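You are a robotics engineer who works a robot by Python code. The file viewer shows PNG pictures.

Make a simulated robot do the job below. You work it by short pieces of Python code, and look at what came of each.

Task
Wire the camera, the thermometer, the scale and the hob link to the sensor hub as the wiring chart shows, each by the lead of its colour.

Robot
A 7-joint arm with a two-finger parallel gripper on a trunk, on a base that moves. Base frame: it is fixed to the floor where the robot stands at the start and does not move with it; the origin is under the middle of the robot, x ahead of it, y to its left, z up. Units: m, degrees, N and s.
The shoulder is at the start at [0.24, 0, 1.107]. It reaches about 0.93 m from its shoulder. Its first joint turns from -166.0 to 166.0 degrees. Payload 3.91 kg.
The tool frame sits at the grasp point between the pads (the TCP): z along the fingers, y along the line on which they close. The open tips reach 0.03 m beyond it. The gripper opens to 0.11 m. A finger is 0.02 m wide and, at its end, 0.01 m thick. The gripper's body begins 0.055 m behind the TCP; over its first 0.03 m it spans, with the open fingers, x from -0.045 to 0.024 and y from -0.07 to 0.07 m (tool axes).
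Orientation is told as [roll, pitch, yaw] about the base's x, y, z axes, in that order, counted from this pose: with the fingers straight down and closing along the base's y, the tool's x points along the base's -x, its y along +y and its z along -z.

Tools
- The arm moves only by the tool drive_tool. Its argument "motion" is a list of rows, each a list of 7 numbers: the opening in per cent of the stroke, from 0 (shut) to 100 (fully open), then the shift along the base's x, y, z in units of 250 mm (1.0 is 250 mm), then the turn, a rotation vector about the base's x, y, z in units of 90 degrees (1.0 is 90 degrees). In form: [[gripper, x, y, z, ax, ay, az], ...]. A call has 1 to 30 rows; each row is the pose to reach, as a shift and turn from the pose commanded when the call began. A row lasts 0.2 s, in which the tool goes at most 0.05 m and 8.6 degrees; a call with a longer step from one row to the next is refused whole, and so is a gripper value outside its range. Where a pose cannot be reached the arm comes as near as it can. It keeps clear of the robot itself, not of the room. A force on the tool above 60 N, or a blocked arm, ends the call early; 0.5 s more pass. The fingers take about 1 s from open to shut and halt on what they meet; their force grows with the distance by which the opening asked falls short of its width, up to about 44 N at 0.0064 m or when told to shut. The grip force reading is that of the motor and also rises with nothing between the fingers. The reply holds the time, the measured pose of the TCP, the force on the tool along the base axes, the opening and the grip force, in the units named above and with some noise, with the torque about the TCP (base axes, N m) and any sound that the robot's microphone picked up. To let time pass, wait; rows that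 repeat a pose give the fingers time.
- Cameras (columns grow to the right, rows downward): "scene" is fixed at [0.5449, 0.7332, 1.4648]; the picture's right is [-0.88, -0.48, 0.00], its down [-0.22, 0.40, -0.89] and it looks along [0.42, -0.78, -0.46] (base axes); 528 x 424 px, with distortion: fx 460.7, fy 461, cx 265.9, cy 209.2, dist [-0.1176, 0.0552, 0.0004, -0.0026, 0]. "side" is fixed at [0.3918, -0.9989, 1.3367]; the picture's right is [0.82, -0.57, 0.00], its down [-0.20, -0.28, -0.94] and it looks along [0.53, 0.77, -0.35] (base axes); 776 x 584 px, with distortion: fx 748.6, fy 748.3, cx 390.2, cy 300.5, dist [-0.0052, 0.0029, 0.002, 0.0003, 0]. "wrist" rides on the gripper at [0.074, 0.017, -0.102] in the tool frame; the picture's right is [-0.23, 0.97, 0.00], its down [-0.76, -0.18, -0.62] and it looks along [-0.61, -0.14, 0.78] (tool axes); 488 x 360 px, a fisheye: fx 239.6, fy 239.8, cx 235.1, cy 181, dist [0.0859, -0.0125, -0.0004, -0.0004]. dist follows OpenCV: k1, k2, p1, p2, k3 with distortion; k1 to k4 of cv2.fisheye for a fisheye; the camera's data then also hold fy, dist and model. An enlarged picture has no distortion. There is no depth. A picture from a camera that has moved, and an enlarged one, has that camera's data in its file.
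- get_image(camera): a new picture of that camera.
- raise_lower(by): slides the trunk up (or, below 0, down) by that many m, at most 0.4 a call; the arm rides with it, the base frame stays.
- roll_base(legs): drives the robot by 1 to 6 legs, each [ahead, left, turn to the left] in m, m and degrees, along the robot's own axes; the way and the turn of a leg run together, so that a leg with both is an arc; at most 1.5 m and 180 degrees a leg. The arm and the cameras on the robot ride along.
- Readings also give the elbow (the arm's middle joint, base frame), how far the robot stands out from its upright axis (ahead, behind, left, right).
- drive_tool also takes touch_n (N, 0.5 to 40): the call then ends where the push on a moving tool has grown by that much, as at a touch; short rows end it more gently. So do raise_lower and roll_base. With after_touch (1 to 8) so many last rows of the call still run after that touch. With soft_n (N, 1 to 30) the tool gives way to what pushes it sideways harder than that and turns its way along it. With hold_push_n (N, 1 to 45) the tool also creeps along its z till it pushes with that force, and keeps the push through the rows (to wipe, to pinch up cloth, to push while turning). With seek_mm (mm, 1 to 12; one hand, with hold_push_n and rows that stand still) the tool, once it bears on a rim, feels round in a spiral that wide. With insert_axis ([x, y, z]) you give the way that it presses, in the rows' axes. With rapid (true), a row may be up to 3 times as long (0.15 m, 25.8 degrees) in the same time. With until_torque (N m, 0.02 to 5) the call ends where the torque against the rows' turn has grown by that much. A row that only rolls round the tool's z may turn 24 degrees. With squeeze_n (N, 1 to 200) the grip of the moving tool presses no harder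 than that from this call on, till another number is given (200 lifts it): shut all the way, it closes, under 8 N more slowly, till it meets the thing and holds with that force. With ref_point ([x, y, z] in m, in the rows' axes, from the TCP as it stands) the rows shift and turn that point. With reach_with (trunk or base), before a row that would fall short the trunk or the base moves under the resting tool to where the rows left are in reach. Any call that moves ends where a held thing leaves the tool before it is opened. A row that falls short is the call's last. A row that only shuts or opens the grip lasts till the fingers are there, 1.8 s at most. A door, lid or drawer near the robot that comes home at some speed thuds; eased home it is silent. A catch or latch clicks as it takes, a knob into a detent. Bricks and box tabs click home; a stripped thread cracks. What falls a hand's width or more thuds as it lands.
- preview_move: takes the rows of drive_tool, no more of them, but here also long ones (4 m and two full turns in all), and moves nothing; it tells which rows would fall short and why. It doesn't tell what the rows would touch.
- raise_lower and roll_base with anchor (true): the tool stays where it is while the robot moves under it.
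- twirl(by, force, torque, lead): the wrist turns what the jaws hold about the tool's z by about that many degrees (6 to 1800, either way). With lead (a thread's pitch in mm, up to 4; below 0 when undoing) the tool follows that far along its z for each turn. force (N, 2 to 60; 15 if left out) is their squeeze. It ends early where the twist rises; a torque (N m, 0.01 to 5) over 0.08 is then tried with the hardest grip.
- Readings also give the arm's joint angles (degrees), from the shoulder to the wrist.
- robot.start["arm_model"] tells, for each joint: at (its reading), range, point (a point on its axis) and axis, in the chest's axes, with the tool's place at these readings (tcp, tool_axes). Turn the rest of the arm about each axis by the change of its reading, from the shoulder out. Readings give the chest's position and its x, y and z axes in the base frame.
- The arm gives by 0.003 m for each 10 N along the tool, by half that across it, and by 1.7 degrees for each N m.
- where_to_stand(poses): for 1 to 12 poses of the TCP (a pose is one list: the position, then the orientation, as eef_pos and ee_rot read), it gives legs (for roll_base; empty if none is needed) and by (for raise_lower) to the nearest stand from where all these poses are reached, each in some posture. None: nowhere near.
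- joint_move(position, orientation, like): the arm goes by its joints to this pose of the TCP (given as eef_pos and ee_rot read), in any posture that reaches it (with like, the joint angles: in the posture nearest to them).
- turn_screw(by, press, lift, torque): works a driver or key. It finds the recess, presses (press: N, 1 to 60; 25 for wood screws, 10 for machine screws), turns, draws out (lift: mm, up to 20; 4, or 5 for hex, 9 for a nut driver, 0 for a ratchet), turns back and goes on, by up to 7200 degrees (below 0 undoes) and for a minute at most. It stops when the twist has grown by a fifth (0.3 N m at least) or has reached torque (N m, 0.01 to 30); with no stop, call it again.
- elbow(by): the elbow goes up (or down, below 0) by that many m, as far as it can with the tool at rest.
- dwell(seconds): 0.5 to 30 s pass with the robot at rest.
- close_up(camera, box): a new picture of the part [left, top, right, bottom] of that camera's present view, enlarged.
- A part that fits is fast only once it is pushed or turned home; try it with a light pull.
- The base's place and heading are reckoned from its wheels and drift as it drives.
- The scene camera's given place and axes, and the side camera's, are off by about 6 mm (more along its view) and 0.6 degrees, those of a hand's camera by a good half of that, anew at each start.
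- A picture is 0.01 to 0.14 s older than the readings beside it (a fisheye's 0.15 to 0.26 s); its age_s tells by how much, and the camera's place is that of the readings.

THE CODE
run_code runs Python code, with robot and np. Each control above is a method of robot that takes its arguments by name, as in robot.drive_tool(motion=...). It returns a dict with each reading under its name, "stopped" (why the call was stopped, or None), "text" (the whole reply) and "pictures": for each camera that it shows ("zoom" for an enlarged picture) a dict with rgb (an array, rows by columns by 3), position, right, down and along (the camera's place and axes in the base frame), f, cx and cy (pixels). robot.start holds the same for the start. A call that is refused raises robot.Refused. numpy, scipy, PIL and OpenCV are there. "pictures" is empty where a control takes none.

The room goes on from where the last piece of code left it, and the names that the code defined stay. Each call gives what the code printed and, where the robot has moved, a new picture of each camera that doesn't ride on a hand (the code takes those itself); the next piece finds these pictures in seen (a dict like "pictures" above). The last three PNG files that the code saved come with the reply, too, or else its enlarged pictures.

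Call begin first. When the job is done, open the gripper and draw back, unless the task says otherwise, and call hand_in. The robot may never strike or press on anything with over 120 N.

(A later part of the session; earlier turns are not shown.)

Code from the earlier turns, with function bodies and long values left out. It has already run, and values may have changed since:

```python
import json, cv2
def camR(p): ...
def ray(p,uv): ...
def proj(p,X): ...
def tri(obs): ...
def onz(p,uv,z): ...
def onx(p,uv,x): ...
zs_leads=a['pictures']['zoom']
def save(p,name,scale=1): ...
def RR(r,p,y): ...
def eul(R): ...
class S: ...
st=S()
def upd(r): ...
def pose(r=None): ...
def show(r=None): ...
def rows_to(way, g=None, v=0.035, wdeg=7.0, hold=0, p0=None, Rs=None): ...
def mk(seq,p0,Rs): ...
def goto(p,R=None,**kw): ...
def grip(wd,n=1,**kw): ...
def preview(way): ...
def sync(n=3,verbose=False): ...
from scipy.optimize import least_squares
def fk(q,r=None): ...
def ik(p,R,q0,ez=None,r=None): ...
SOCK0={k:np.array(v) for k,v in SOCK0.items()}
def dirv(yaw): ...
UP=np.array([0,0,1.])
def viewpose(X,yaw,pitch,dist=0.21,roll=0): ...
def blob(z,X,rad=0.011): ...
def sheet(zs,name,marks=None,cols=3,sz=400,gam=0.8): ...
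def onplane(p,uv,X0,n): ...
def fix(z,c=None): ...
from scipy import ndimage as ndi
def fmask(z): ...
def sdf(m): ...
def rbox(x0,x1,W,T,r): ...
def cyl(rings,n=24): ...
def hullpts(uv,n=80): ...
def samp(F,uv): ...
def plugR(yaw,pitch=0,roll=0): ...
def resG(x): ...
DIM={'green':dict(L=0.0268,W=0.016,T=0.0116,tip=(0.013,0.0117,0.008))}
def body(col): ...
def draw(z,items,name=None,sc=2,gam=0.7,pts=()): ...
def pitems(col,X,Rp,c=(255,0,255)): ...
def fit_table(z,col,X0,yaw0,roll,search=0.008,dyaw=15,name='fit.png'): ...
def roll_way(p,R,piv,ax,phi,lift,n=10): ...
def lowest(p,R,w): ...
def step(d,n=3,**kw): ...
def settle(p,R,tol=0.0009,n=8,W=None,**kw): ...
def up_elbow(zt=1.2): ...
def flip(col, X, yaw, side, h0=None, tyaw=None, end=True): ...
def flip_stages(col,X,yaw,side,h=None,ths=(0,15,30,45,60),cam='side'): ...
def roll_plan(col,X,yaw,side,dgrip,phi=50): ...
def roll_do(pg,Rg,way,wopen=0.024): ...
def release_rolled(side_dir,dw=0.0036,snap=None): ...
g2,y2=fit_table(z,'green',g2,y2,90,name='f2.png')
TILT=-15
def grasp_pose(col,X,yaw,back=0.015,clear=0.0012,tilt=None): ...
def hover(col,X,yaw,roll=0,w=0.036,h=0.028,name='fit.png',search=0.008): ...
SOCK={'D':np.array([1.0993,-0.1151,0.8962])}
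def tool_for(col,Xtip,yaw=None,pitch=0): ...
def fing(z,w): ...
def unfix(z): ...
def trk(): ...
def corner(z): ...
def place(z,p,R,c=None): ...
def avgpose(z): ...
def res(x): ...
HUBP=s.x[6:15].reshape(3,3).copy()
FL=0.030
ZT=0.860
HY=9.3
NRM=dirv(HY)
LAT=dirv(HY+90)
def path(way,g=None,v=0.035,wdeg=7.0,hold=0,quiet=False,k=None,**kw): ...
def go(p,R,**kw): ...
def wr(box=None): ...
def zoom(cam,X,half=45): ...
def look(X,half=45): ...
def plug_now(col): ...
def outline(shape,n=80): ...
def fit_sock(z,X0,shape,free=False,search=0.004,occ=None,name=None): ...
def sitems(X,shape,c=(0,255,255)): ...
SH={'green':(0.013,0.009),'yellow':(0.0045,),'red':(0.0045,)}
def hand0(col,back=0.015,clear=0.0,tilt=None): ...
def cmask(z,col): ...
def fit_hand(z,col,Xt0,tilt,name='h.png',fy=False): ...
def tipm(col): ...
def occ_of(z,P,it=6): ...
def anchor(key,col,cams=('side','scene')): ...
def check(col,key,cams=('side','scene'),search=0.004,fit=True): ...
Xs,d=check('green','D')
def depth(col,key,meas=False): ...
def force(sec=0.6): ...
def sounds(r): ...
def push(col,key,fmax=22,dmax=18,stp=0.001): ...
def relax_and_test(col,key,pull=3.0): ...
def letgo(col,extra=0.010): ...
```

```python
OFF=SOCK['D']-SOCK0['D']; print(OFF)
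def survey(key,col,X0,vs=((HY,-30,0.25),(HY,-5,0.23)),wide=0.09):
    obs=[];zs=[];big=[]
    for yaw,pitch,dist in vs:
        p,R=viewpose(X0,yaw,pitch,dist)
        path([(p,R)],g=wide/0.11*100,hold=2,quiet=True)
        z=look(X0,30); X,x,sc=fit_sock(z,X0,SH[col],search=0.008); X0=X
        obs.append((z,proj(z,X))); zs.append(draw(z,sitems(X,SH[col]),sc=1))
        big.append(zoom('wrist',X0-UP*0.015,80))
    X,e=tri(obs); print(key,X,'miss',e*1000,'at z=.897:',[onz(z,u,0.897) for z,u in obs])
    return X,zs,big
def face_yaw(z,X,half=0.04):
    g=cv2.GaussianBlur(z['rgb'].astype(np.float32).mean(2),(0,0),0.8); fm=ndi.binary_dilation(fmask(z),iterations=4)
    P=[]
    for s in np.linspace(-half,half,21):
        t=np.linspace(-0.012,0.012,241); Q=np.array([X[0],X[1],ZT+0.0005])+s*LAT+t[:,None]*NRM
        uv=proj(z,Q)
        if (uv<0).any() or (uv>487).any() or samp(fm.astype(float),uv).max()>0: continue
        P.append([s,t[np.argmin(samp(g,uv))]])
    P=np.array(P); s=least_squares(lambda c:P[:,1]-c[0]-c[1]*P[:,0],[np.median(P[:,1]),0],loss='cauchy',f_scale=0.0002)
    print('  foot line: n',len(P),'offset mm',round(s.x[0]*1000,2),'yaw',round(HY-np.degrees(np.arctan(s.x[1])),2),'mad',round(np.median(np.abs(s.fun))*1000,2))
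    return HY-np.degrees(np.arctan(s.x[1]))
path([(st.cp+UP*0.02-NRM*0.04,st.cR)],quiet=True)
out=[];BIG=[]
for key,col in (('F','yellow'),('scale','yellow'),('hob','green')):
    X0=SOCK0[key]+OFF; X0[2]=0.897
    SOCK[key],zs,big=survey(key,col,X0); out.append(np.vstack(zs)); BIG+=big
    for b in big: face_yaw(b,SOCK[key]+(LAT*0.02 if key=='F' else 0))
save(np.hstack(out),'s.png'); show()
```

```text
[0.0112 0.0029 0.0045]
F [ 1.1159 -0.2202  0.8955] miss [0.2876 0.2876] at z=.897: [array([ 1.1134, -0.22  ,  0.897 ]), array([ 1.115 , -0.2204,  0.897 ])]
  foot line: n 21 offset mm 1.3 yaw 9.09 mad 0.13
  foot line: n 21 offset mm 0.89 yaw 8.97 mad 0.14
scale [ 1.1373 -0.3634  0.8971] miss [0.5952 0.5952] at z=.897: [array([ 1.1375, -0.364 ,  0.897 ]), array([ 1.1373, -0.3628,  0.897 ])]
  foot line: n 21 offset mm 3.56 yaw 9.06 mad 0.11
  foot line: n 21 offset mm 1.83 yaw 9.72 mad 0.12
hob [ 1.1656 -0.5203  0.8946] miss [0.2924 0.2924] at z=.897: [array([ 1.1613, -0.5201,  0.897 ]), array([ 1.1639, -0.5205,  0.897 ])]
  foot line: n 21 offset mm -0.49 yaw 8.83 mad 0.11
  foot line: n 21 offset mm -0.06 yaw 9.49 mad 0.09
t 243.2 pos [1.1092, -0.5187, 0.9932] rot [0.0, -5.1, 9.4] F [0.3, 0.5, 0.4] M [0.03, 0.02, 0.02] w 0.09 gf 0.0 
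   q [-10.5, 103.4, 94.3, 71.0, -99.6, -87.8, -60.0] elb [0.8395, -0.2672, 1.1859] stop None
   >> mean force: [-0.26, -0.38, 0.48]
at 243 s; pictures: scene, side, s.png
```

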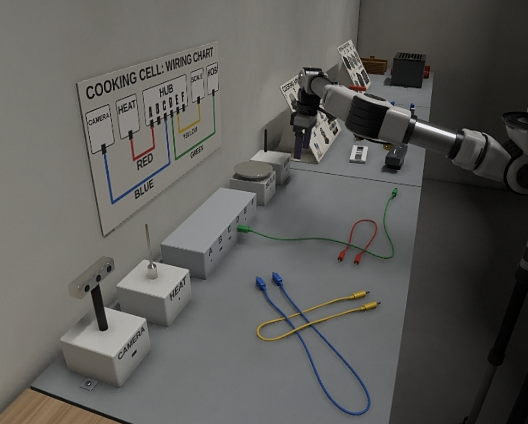

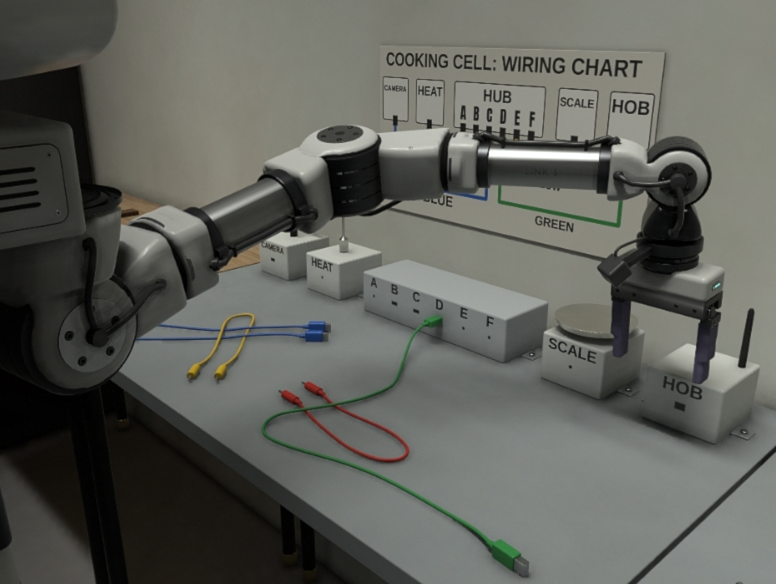

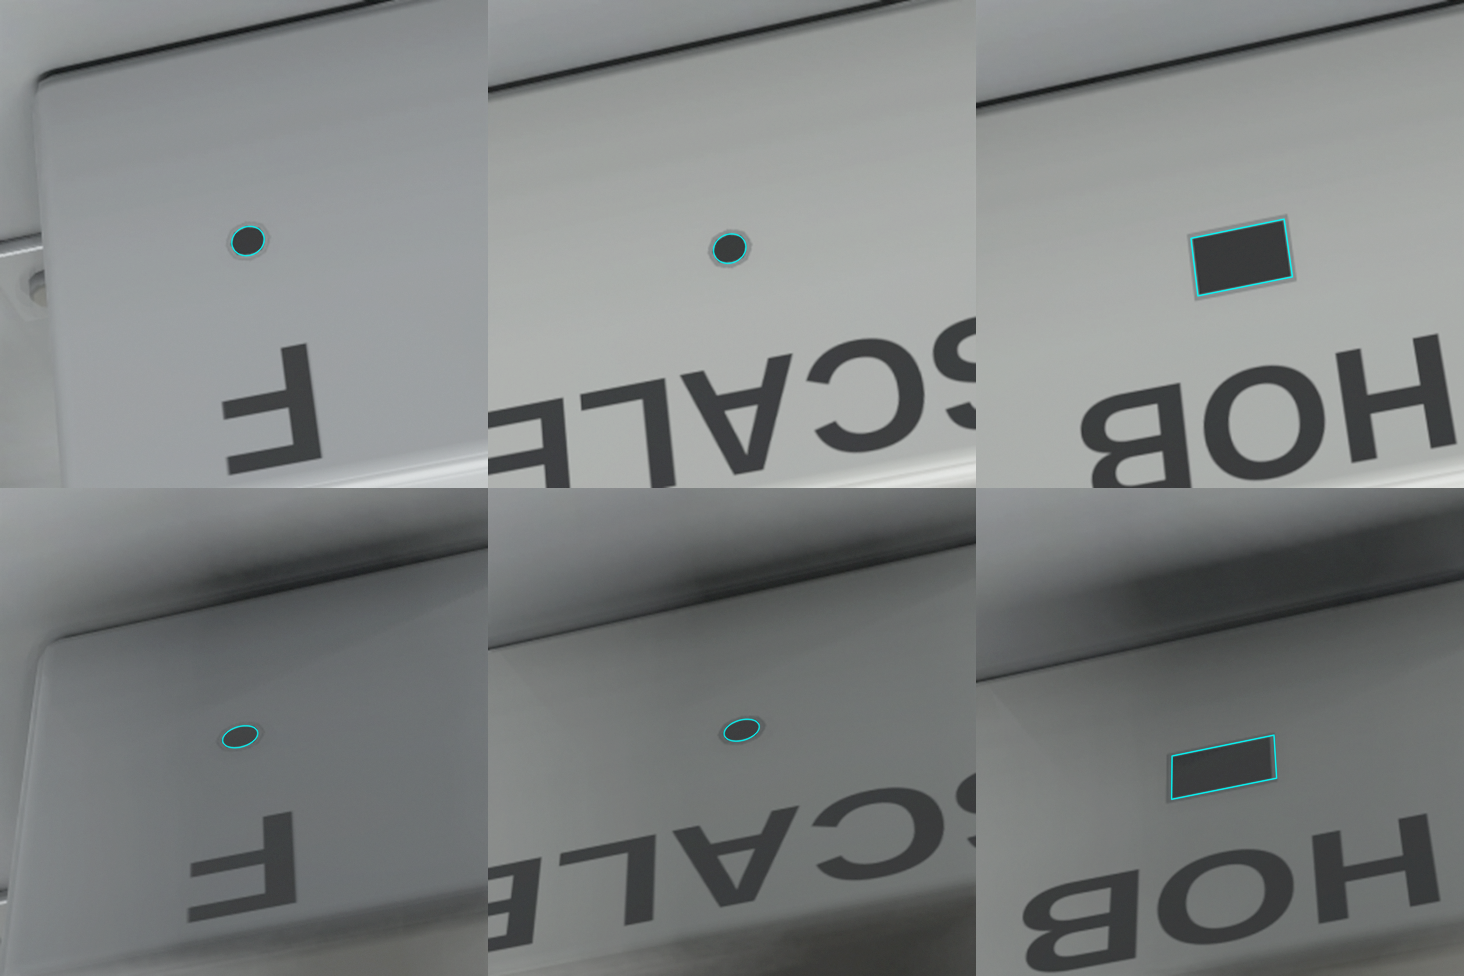

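```python
UF=1.0648
def onface(X,z=0.8965):
    X=np.array(X,float); X=X+NRM*(UF-X@NRM); X[2]=z; return X
for k in('scale','hob'): SOCK[k]=onface(SOCK[k])
SOCK['E']=onface(HUBP[1]-LAT*0.001)
def hover_v(col,X,yaw,roll,w=0.034,name='fit.png',search=0.008,h=0.052):
    path([(X-dirv(yaw)*0.022+UP*h,RR(0,0,yaw))],hold=2,quiet=True,g=w/0.11*100)
    z=look(X-dirv(yaw)*0.012,50); return fit_table(z,col,X,yaw,roll,name=name,search=search)
path([([0.95,-0.55,1.0],RR(0,0,-40)),(g2+UP*0.1,RR(0,0,y2))],quiet=True,g=0.034/0.11*100)
up_elbow(1.2)
g2,y2=hover_v('green',g2,y2,90)
for k in ('A','C','E','scale','heat','cam'):
    SH['blue']=(0.013,0.0055)
    anchor(k,{'C':'blue','cam':'blue'}.get(k,'red'))
anchor('hob','green')
pg,Rg,way=roll_plan('green',g2,y2,-1,0.0115)
```

```text
elbow [0.8262, -0.2349, 1.1941] [-16.3, 103.7, 86.9, 122.5, -103.2, -85.0, -10.1] None
green front [ 0.8207 -0.5936  0.8682] yaw -85.1 median px 0.99
A side [-0.8373  0.9649] 35.8
A scene [ 0.7408 -0.5947] 18.8
C side [-0.8059  1.6109] 39.4
C scene [-2.035  -1.3989] 14.3
E side [-1.2976  1.904 ] 41.1
E scene [-3.5319 -1.8401] 14.7
scale side [ 0.0154 -0.5552] 47.6
scale scene [-6.6614 -6.3961] 13.8
heat side [-1.5207  0.5326] 32.2
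heat scene [-0.6908 -0.283 ] 24.0
cam side [0.845  0.4613] 20.0
cam scene [-0.7654  0.1695] 22.9
hob side [-0.3702  1.1212] 52.0
hob scene [ 6.3073 -2.072 ] 10.6
[-11.6  99.2  97.  138.2 -69.8 -92.  -33.1] 0.0 [ 0.841 -0.257  1.16 ] {'tip': 0.0077, 'step': 0.0235, 'body': 0.0633} wrist [ 0.7151 -0.5888  1.089 ]
[   3.1  100.5  110.8  144.1  -49.4 -110.1  -52.8] 0.0 [ 0.854 -0.346  1.16 ] {'tip': 0.0019, 'step': 0.0106, 'body': 0.0169} wrist [ 0.6292 -0.5963  1.0271]
every row is in reach
at 249 s; pictures: scene, side, fit.png
```

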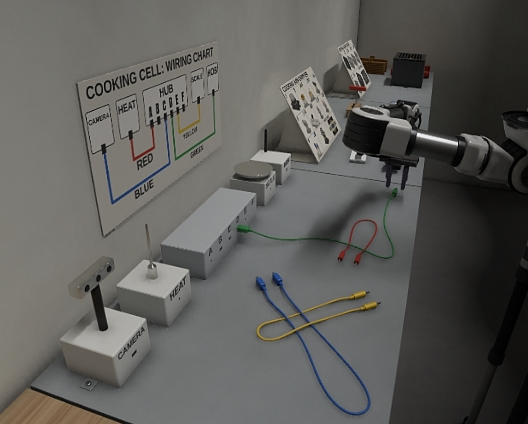

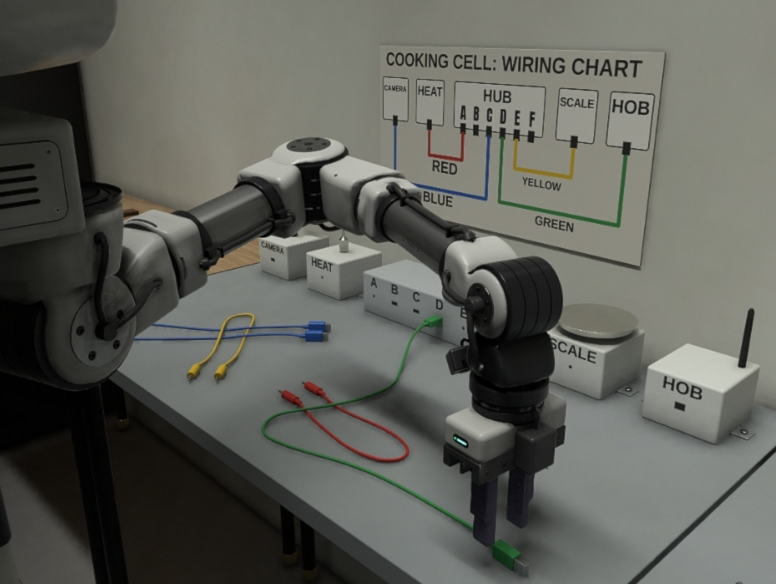

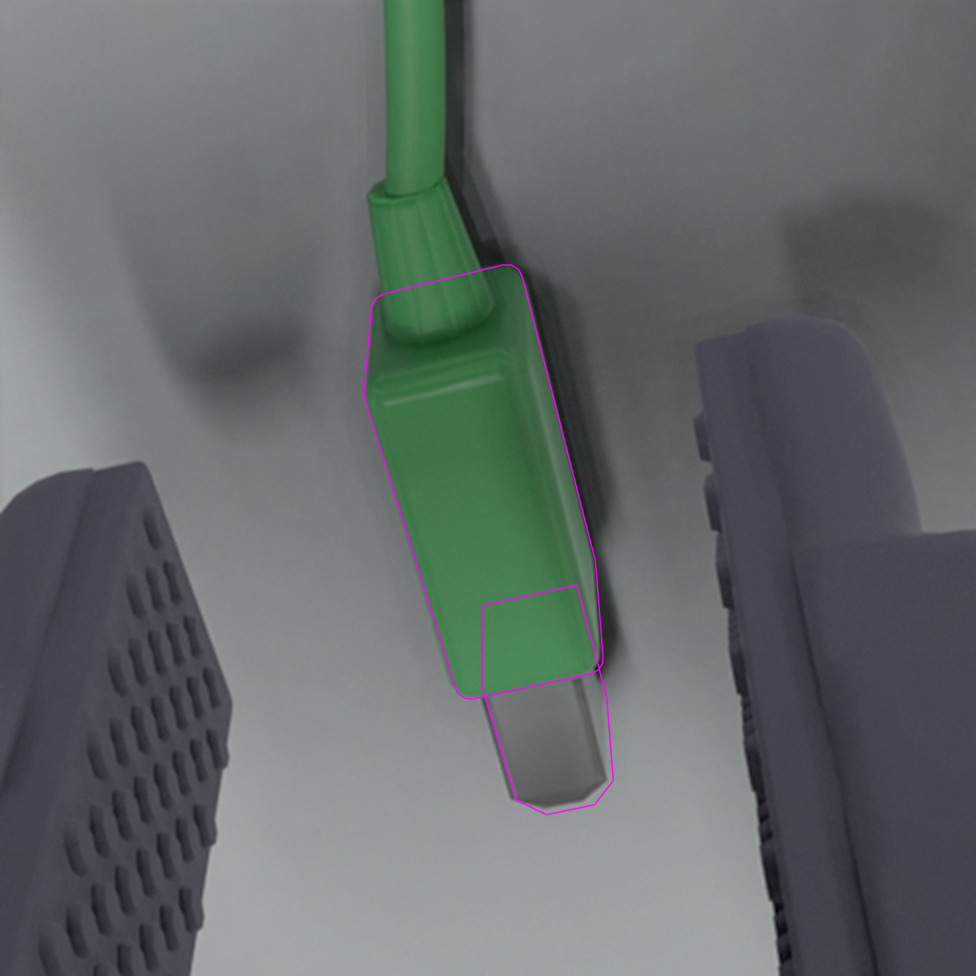

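```python
def roll_do(pg,Rg,way,wopen=0.024):
    path([(pg+UP*0.012,Rg)],g=wopen/0.11*100,hold=2,quiet=True)
    go(pg,Rg,v=0.006)
    grip(0.0,n=3,squeeze_n=10,quiet=True); print('held',st.last['width'],st.last['gripper_force'])
    r=path(way,wdeg=5.3,hold=2,touch_n=8,quiet=True)
    if r['stopped']: show(); return False
    r=path([(st.cp-UP*0.009,st.cR)],v=0.001,touch_n=2,quiet=True)
    print('touch',st.cp,pose()[0],'planned',way[-1][0]-UP*0.004,bool(r['stopped']))
    return bool(r['stopped'])
def sweep(col,yaw,side,dgrip,a=0.0135,snap=None,ths=(50,62,75,86)):
    T=DIM[col]['T']; w0=st.last['width']+0.0003; sd=dirv(yaw+90)*side
    p,R=st.cp.copy(),st.cR.copy(); sg=np.sign(R[2,1])     # tool y*sg points to the upper finger
    piv=p+R@np.array([0,-sg*w0/2,FL+dgrip]); low=p+R@np.array([0,-sg*(w0/2+0.0106),FL])
    print('pivot z',piv[2],'finger corner z',low[2])
    piv[2]=min(piv[2],low[2])
    path([(st.cp,st.cR)],g=(w0+0.0036)/0.11*100,hold=3,quiet=True); w=st.last['width']+0.0003
    if snap: snap(0)
    way=[]
    for th in ths:
        t=np.radians(th); s_,z_=a*np.sin(t)-T*np.cos(t),a*np.cos(t)+T*np.sin(t)
        phi=min(50,np.degrees(np.arcsin((z_-0.0005)/(w+0.0106))))
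        Rn=RR(-side*phi,0,yaw); way.append((piv+sd*s_+UP*z_-Rn@np.array([0,sg*w/2,FL]),Rn))
        print(th,round(phi,1),round(s_*1000,1),round(z_*1000,1))
    r=path(way,v=0.002,wdeg=2.5,hold=2,quiet=True,k=0,touch_n=10); print(r['stopped'],r['force'])
    if snap: snap(1)
    path([(st.cp+sd*0.003+UP*0.004,st.cR),(st.cp+sd*0.008+UP*0.035,st.cR)],v=0.008,hold=1,quiet=True)
    if snap: snap(2)
shots=[]
def snap(i): upd(robot.dwell(seconds=0.5)); shots.append(zoom('scene',g2-OFF-dirv(y2)*0.012+dirv(y2-90)*0.01,22))
if roll_do(pg,Rg,way):
    sweep('green',y2,-1,0.0115,snap=snap)
    sheet(shots,'s.png',sz=520,gam=0.7)
```

```text
held 0.0116 7.3
touch [ 0.7859 -0.5826  0.892 ] [ 0.7863 -0.5818  0.892 ] planned [ 0.7858 -0.5828  0.8912] True
pivot z 0.8607809985234607 finger corner z 0.860044804673445
50 41.6 2.8 17.6
62 38.8 6.4 16.7
75 33.6 10.0 14.8
86 28.0 12.7 12.6
None [-0.3, 0.8, 0.9]
at 264 s; pictures: scene, side, s.png
```

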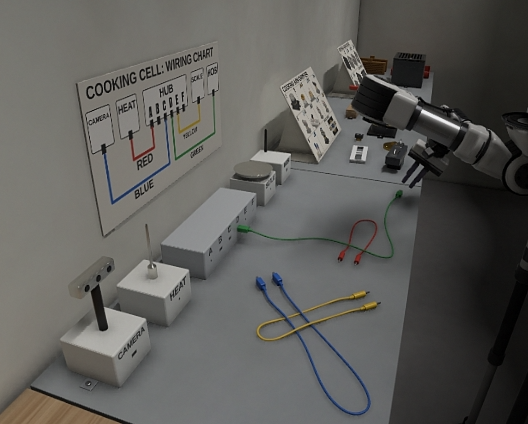

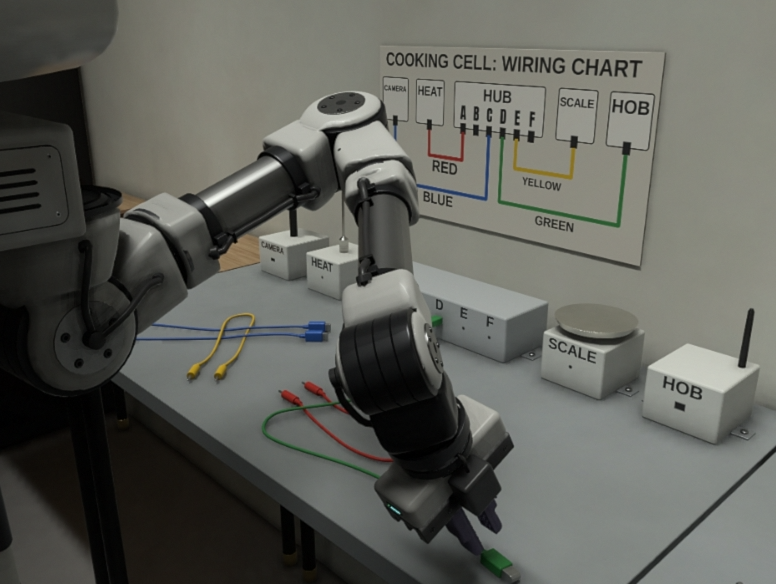

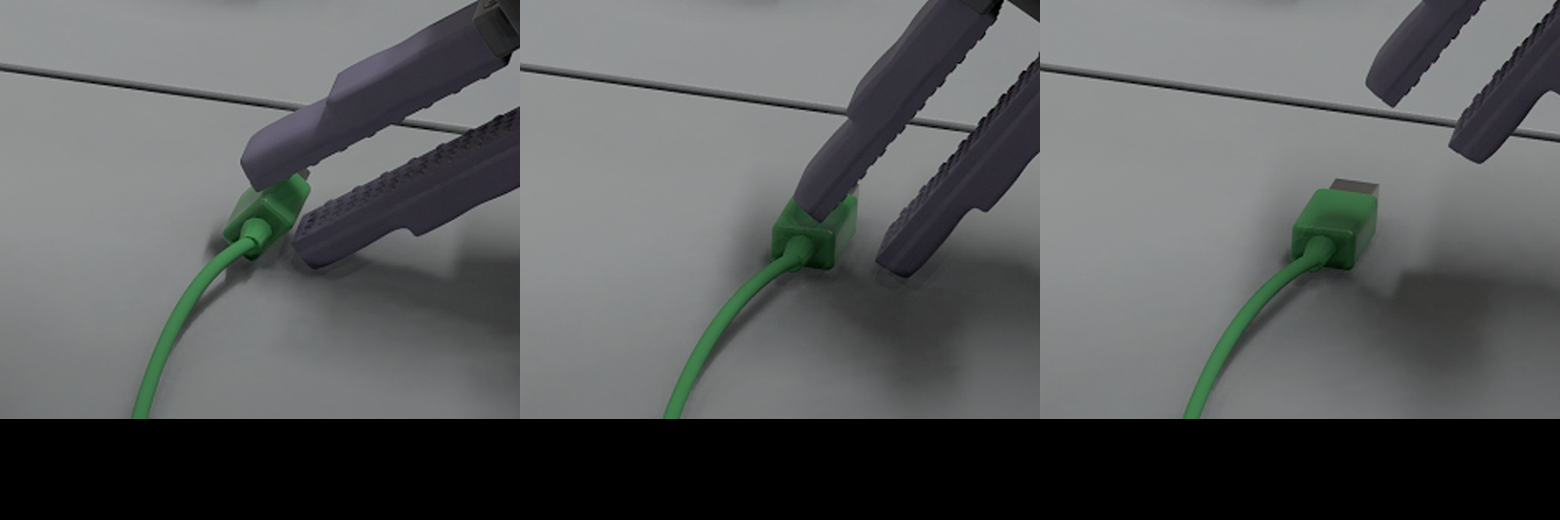

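```python
def hover(col,X,yaw,roll=0,w=0.036,h=0.028,name='fit.png',search=0.008):
    p,R=grasp_pose(col,X,yaw)
    path([(p-R[:,2]*h,R)],g=w/0.11*100,hold=2,quiet=True)
    z=look(X-dirv(yaw)*0.012,50)
    return fit_table(z,col,X,yaw,roll,name=name,search=search)
def pick(col,X,yaw,w=0.028,back=0.015,lift=0.04):
    p,R=grasp_pose(col,X,yaw,back=back,clear=0)
    path([(p+UP*0.014,R)],g=w/0.11*100,hold=4,quiet=True,v=0.012)
    r=path([(p-UP*0.004,R)],v=0.0015,touch_n=2,quiet=True,k=0)
    print('touch',bool(r['stopped']),'z',round(st.cp[2],4),'aim',round(p[2],4))
    if not r['stopped'] or abs(st.cp[2]-p[2])>0.003: print('unexpected height'); return False
    r=grip(0.0,n=2,squeeze_n=200,quiet=True); print('held',r['width'],r['gripper_force'])
    r=path([(st.cp+UP*lift,st.cR)],v=0.012,hold=1,quiet=True); print(r['stopped'],r['width'])
    st.Xt=hand0(col,back); st.Rt=RR(0,TILT,0).T
    X,Rp,T=plug_now(col); z=look(X-Rp[:,0]*0.006)
    st.Xt,st.Rt=fit_hand(z,col,hand0(col,back),TILT); st.zh=z
    return True
g2=g2+dirv(y2-90)*0.018
p,R=grasp_pose('green',g2,y2); goto(p+UP*0.06,R,quiet=True)
g2,y2=hover('green',g2,y2)
```

```text
green front [ 0.8056 -0.5969  0.8659] yaw -87.4 median px 1.66
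at 267 s; pictures: scene, side, fit.png
```

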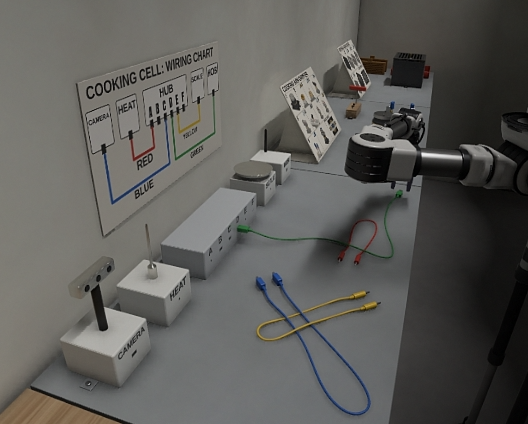

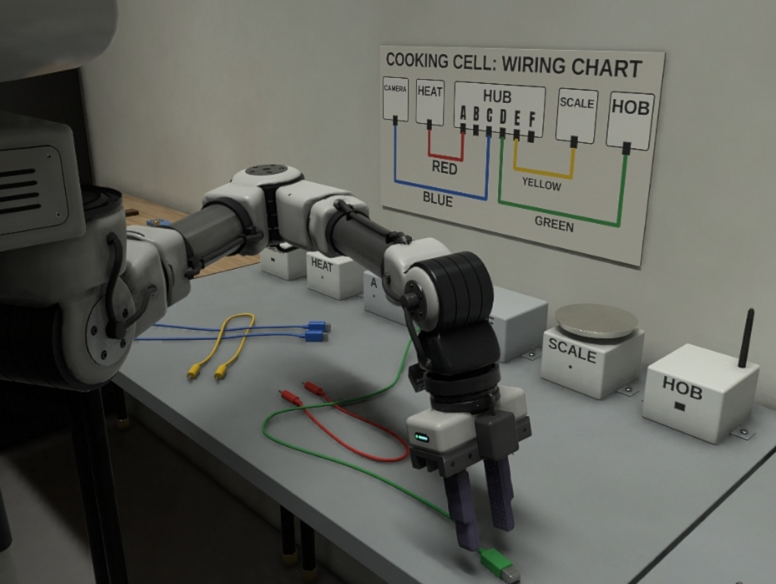

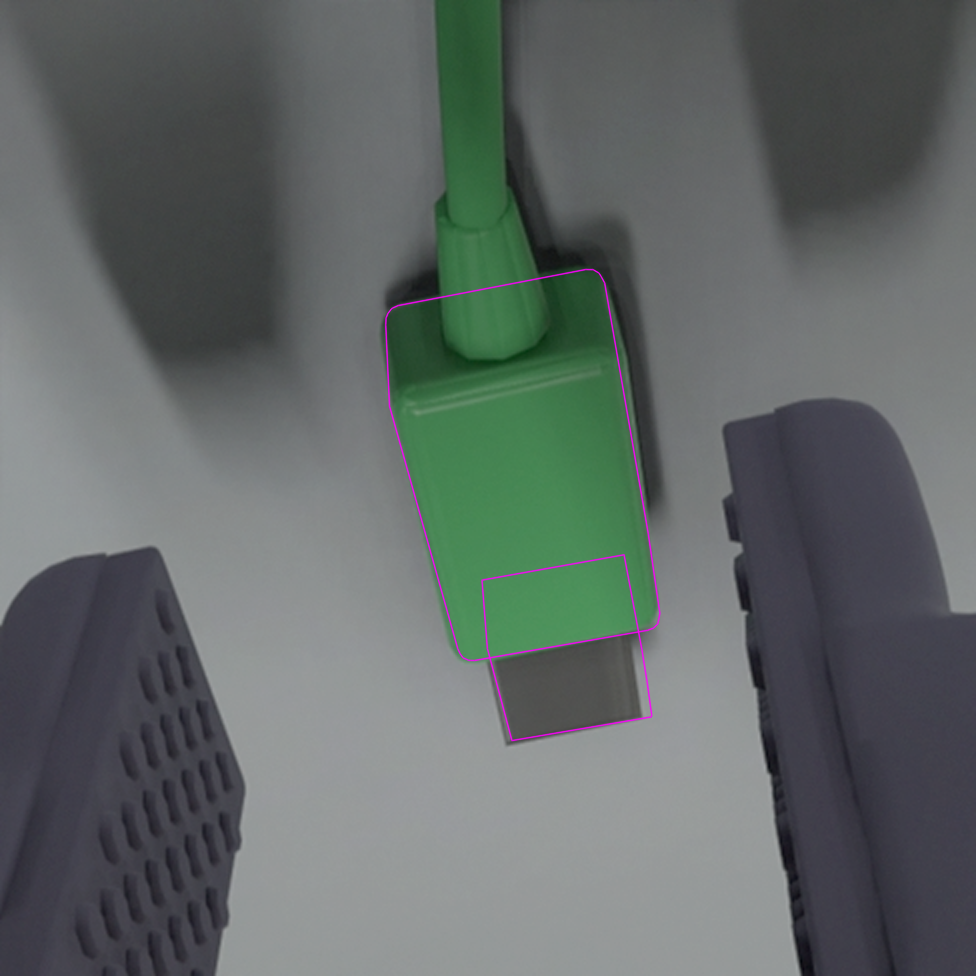

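```python
if pick('green',g2,y2-1):
    up_elbow(1.2)
    pH,RH=tool_for('green',SOCK['hob']-NRM*0.03)
    path([([0.86,-0.57,0.96],RR(0,-15,-60)),([0.97,-0.55,0.96],RR(0,-15,-15)),(pH,RH)],v=0.015,wdeg=5,hold=2,touch_n=None) if False else None
    path([([0.86,-0.57,0.96],RR(0,-15,-60)),([0.97,-0.55,0.96],RR(0,-15,-15)),(pH,RH)],v=0.015,wdeg=5,hold=2)
    p,R=tool_for('green',SOCK['hob']-NRM*0.007); go(p,R,v=0.006,touch_n=3)
    Xs,d=check('green','hob')
```

```text
touch True z 0.8914 aim 0.8916
held 0.0157 43.6
None 0.0157
in hand [-0.0159  0.      0.0309] shift [0.6064 0.    ]
elbow [0.7914, -0.1657, 1.1891] [-28.5, 103.8, 91.5, 133.0, -97.7, -64.8, -6.1] None
t 280.9 pos [1.0978, -0.5306, 0.9216] rot [0.2, -15.4, 9.1] F [-0.6, -0.3, -1.3] M [0.01, 0.03, -0.01] w 0.0157 gf 43.9 
   q [-12.7, 103.3, 102.4, 84.4, -89.9, -74.3, -72.0] elb [0.8333, -0.2497, 1.1768] stop None
   >> mean force: [0.52, 0.16, 0.13]
   >> joints allow a turn about the tool's z of: [240.0, -100.0]
socket - tip: ahead 7.0 left 0.08 up -0.26 mm (score 11)
at 283 s; pictures: scene, side, h.png, chk.png, chk2.png
```

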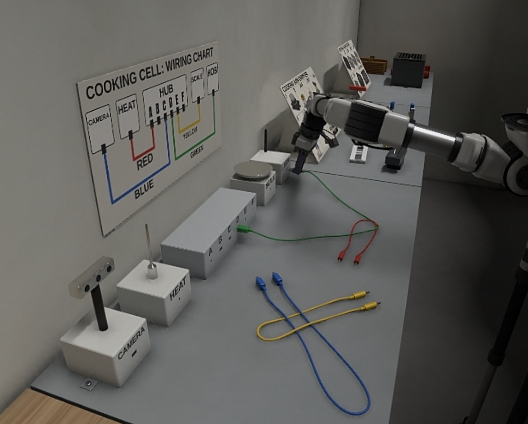

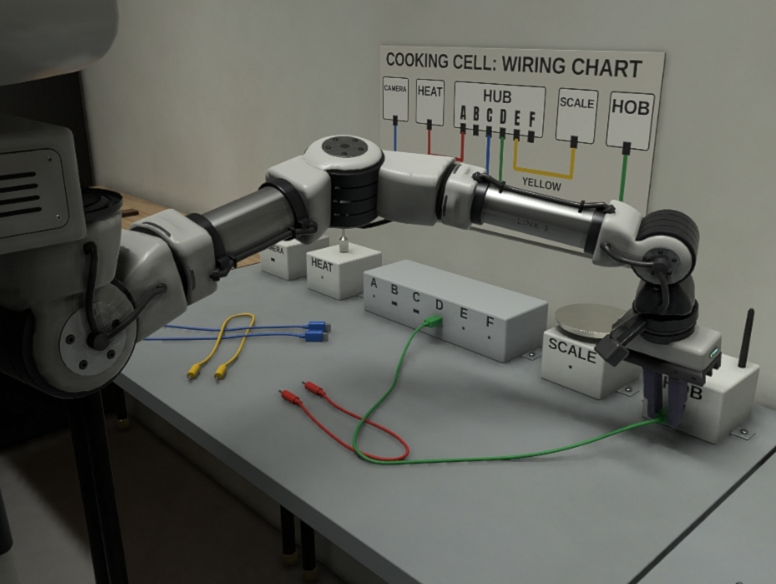

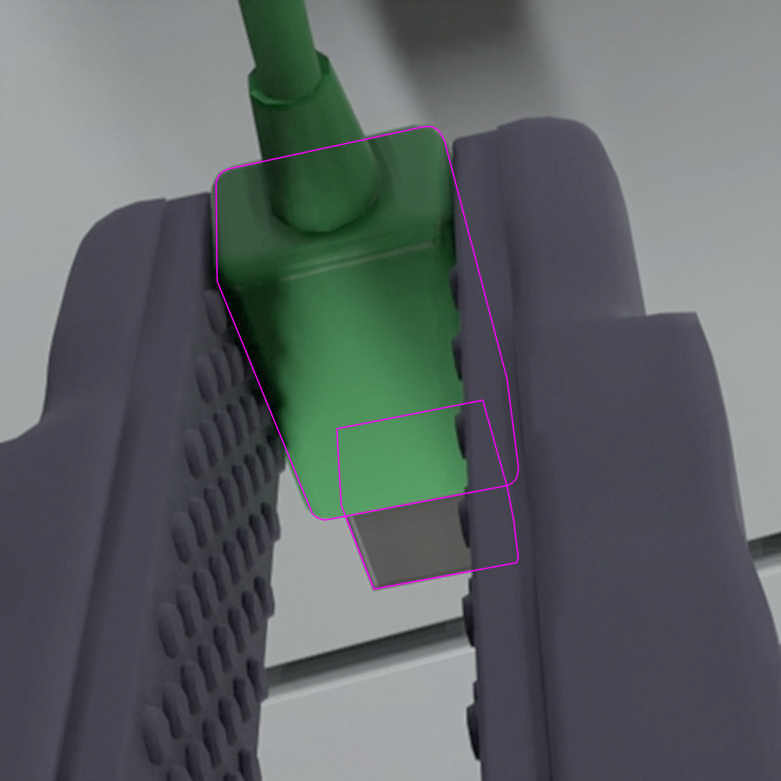

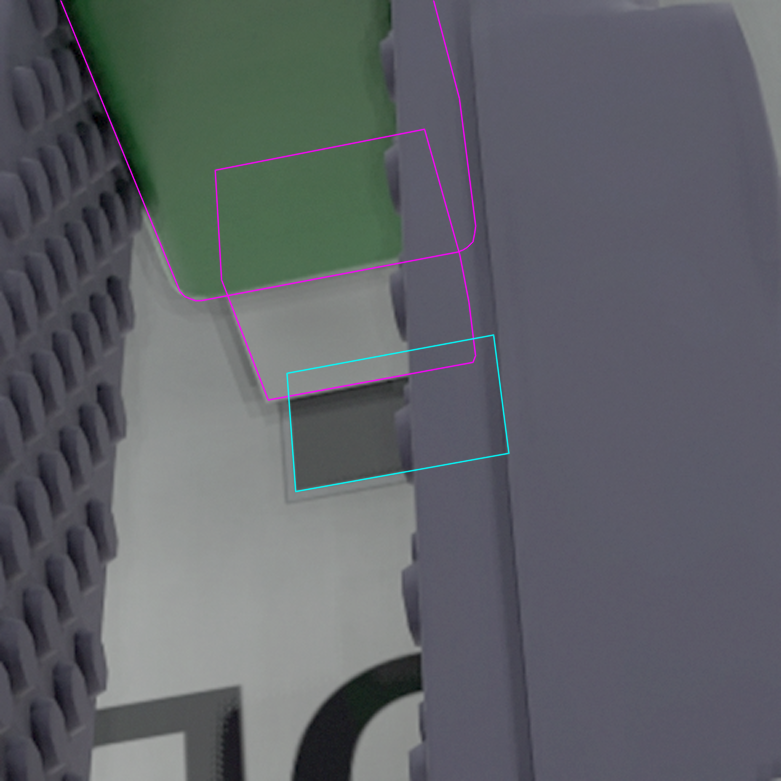

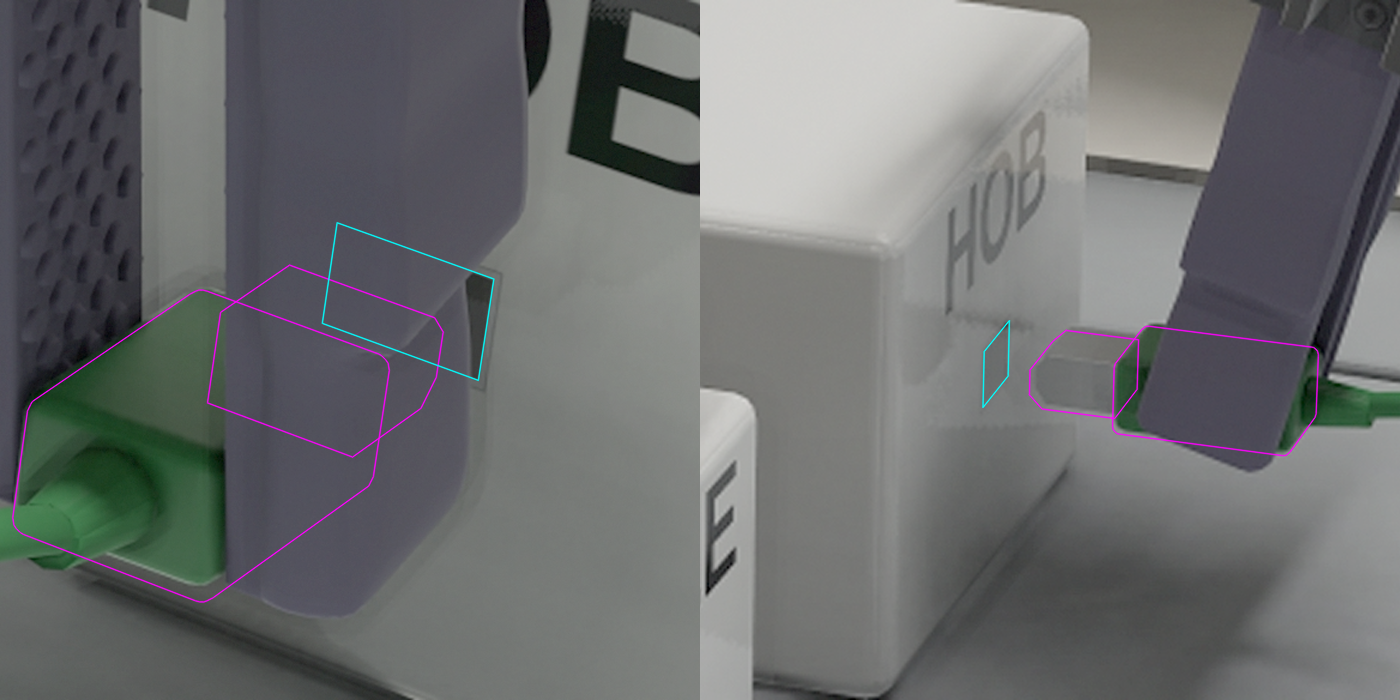

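```python
def push(col,key,fmax=20,stp=0.001,after=3,extra=9):
    tl=DIM[col]['tip'][0]*1000; n=None
    while depth(col,key)<tl+extra:
        r=path([(st.cp+NRM*stp,st.cR)],hold=3,quiet=True,k=0)
        F=np.array(r.get('mean force',r['force'])); Ff=np.round([F@NRM,F@LAT,F[2]],1)
        print('depth',depth(col,key),depth(col,key,True),'F',Ff,sounds(r))
        if n is None and any('heard' in s for s in sounds(r)): n=0
        elif n is not None: n+=1
        if r['stopped'] or np.linalg.norm(F)>fmax or (n is not None and n>=after): break
    return n is not None
def feed(col,key,d,dz=0.0,dl=0.0):
    go(st.cp+LAT*(d@LAT+dl)+UP*(d[2]+dz)+NRM*max(0,d@NRM-0.004),st.cR,k=0)
    r=path([(st.cp+NRM*(0.004+DIM[col]['tip'][0]),st.cR)],v=0.001,touch_n=5,k=0,quiet=True)
    print('fed to',depth(col,key),depth(col,key,True),force(),sounds(r))
    return depth(col,key)
SOCK['hob']=Xs
if feed('green','hob',d,dz=-0.0003)>3.5:
    ok=push('green','hob')
_=check('green','hob',fit=False)
```

```text
fed to 8.7 8.7 [ 0.2 -0.4 -1.6] ["stopped in row 16: the force on the tool changed by as much as was asked; the commanded pose now lies on the row's line, as far along as the tool got"]
depth 9.7 8.9 F [-2.8  0.  -2.7] []
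depth 10.7 8.9 F [-5.2 -0.  -0.8] []
depth 11.7 9.1 F [-6.1 -0.3 -0.6] []
depth 12.7 9.6 F [-8.  -0.1 -0.7] []
depth 13.7 9.7 F [-8.6  0.1 -0.4] []
depth 14.7 10.2 F [-10.5   1.2  -1.2] []
depth 15.7 10.5 F [-11.5   1.8  -1. ] []
depth 16.7 11.2 F [-9.5  0.9 -0.6] []
depth 17.7 13.3 F [-9.2  1.1 -1. ] ['heard: snap']
depth 18.7 13.3 F [-9.3  1.3 -0.7] []
depth 19.7 13.8 F [-11.8   1.9  -0.7] []
depth 20.7 13.8 F [-13.9   2.4  -0.6] []
socket - tip: ahead -20.7 left 0.00 up 0.30 mm (score 0)
at 299 s; pictures: scene, side, chk.png, chk2.png
```

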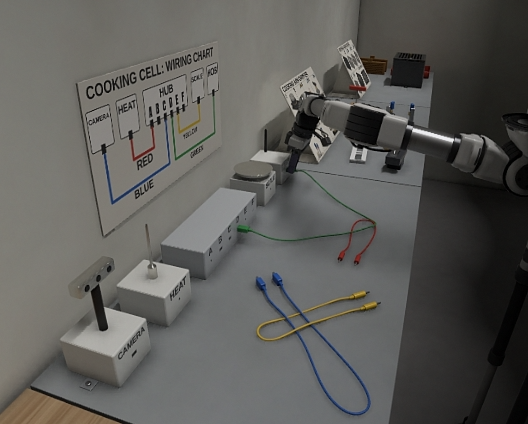

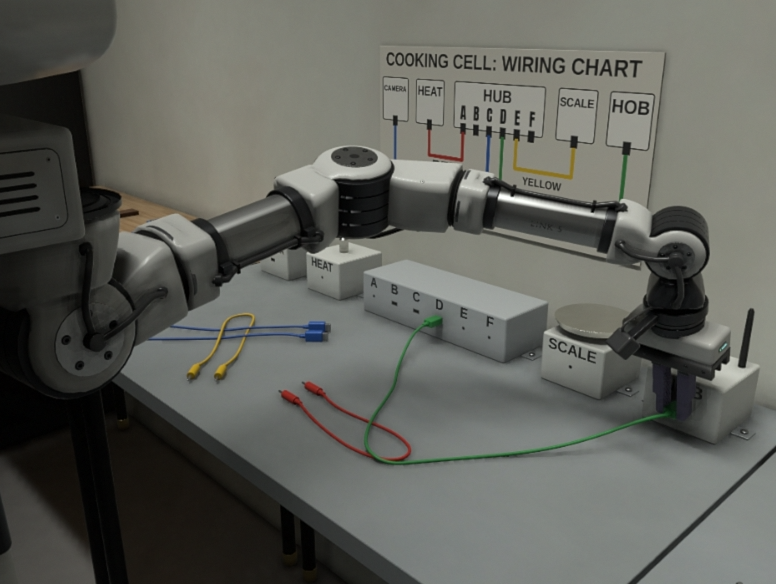

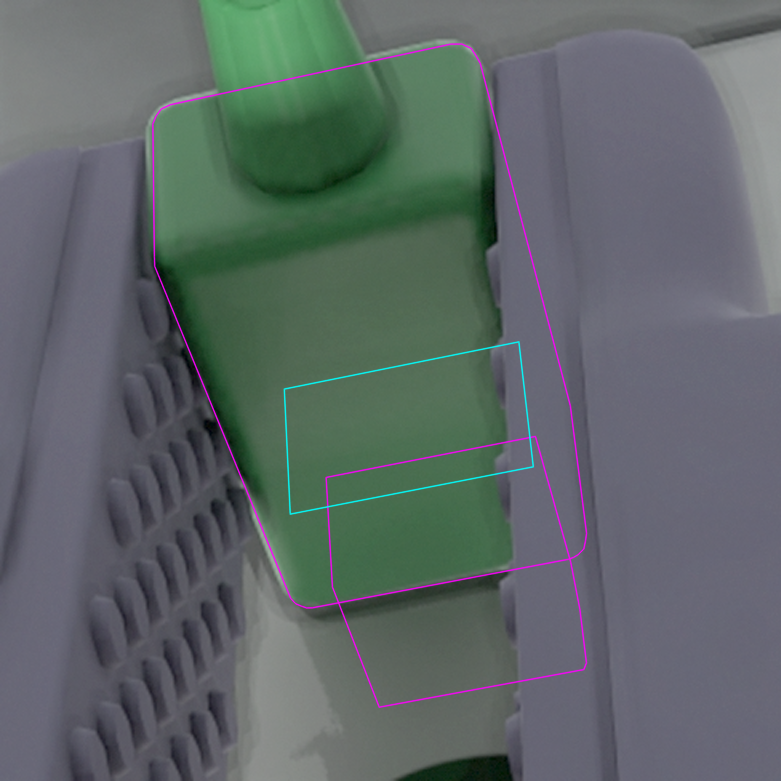

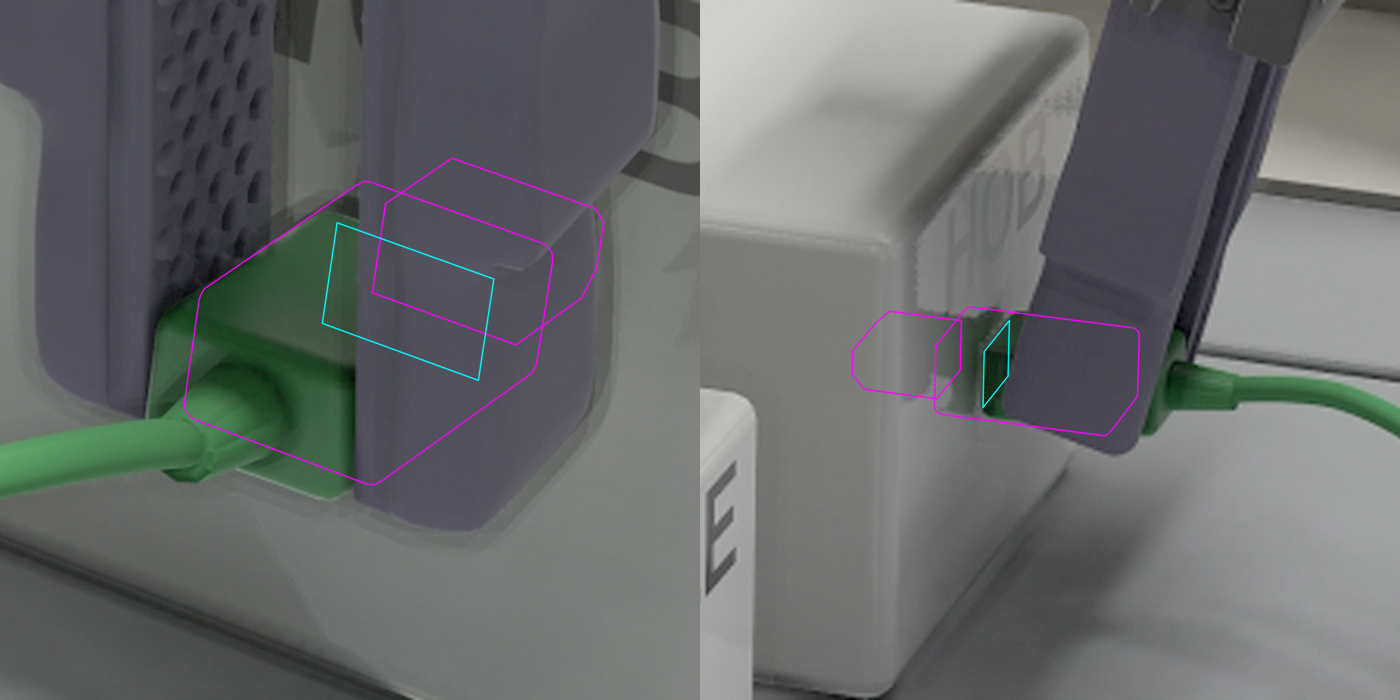

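```python
relax_and_test('green','hob')
letgo('green')
upd(robot.dwell(seconds=1))
save(zoom('side',SOCK0['hob']-NRM*0.015,55),'b.png')
zl=robot.close_up(camera='scene',box=[230,255,410,420])['pictures']['zoom']; save(zl,'a.png',2)
for n,u in dict(y1tip=(411,121),y1back=(362,135),y2tip=(383,94),y2back=(334,107),yloop=(103,190),xo1=(197,188),xo2=(238,171),xu1=(177,156),xu2=(213,144),b1=(101,55),b1back=(121,85),b2=(142,44),b2back=(163,73),bloop=(365,403)).items():
    print(n,onz(zs_leads,u,0.8595)+OFF*[1,1,0])
```

```text
relaxed 13.7 14.2 [ 0.7 -2.5 -2.8]
pull 13.1 14.2 [ 0.5 -2.6 -3.1] []
pull 12.5 14.0 [ 2.7 -2.  -1.3] []
pull 11.9 13.9 [ 6.4 -4.5 -1.5] []
reseat 14.3 [-5.9 -0.4 -1.2] []
ease 14.3 [-3.2 -1.1 -2.8]
open 0.0258 []
None []
y1tip [ 0.7036 -0.0369  0.8595]
y1back [ 0.7338 -0.0003  0.8595]
y2tip [ 0.7348 -0.0611  0.8595]
y2back [ 0.7659 -0.0242  0.8595]
yloop [0.8881 0.1566 0.8595]
xo1 [0.8257 0.1204 0.8595]
xo2 [0.8057 0.0877 0.8595]
xu1 [0.8554 0.0946 0.8595]
xu2 [0.8362 0.0678 0.8595]
b1 [0.9757 0.0046 0.8595]
b1back [0.9387 0.0348 0.8595]
b2 [ 0.9511 -0.0282  0.8595]
b2back [0.9144 0.002  0.8595]
bloop [0.6528 0.2446 0.8595]
at 317 s; pictures: scene, side, b.png, a.png
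```

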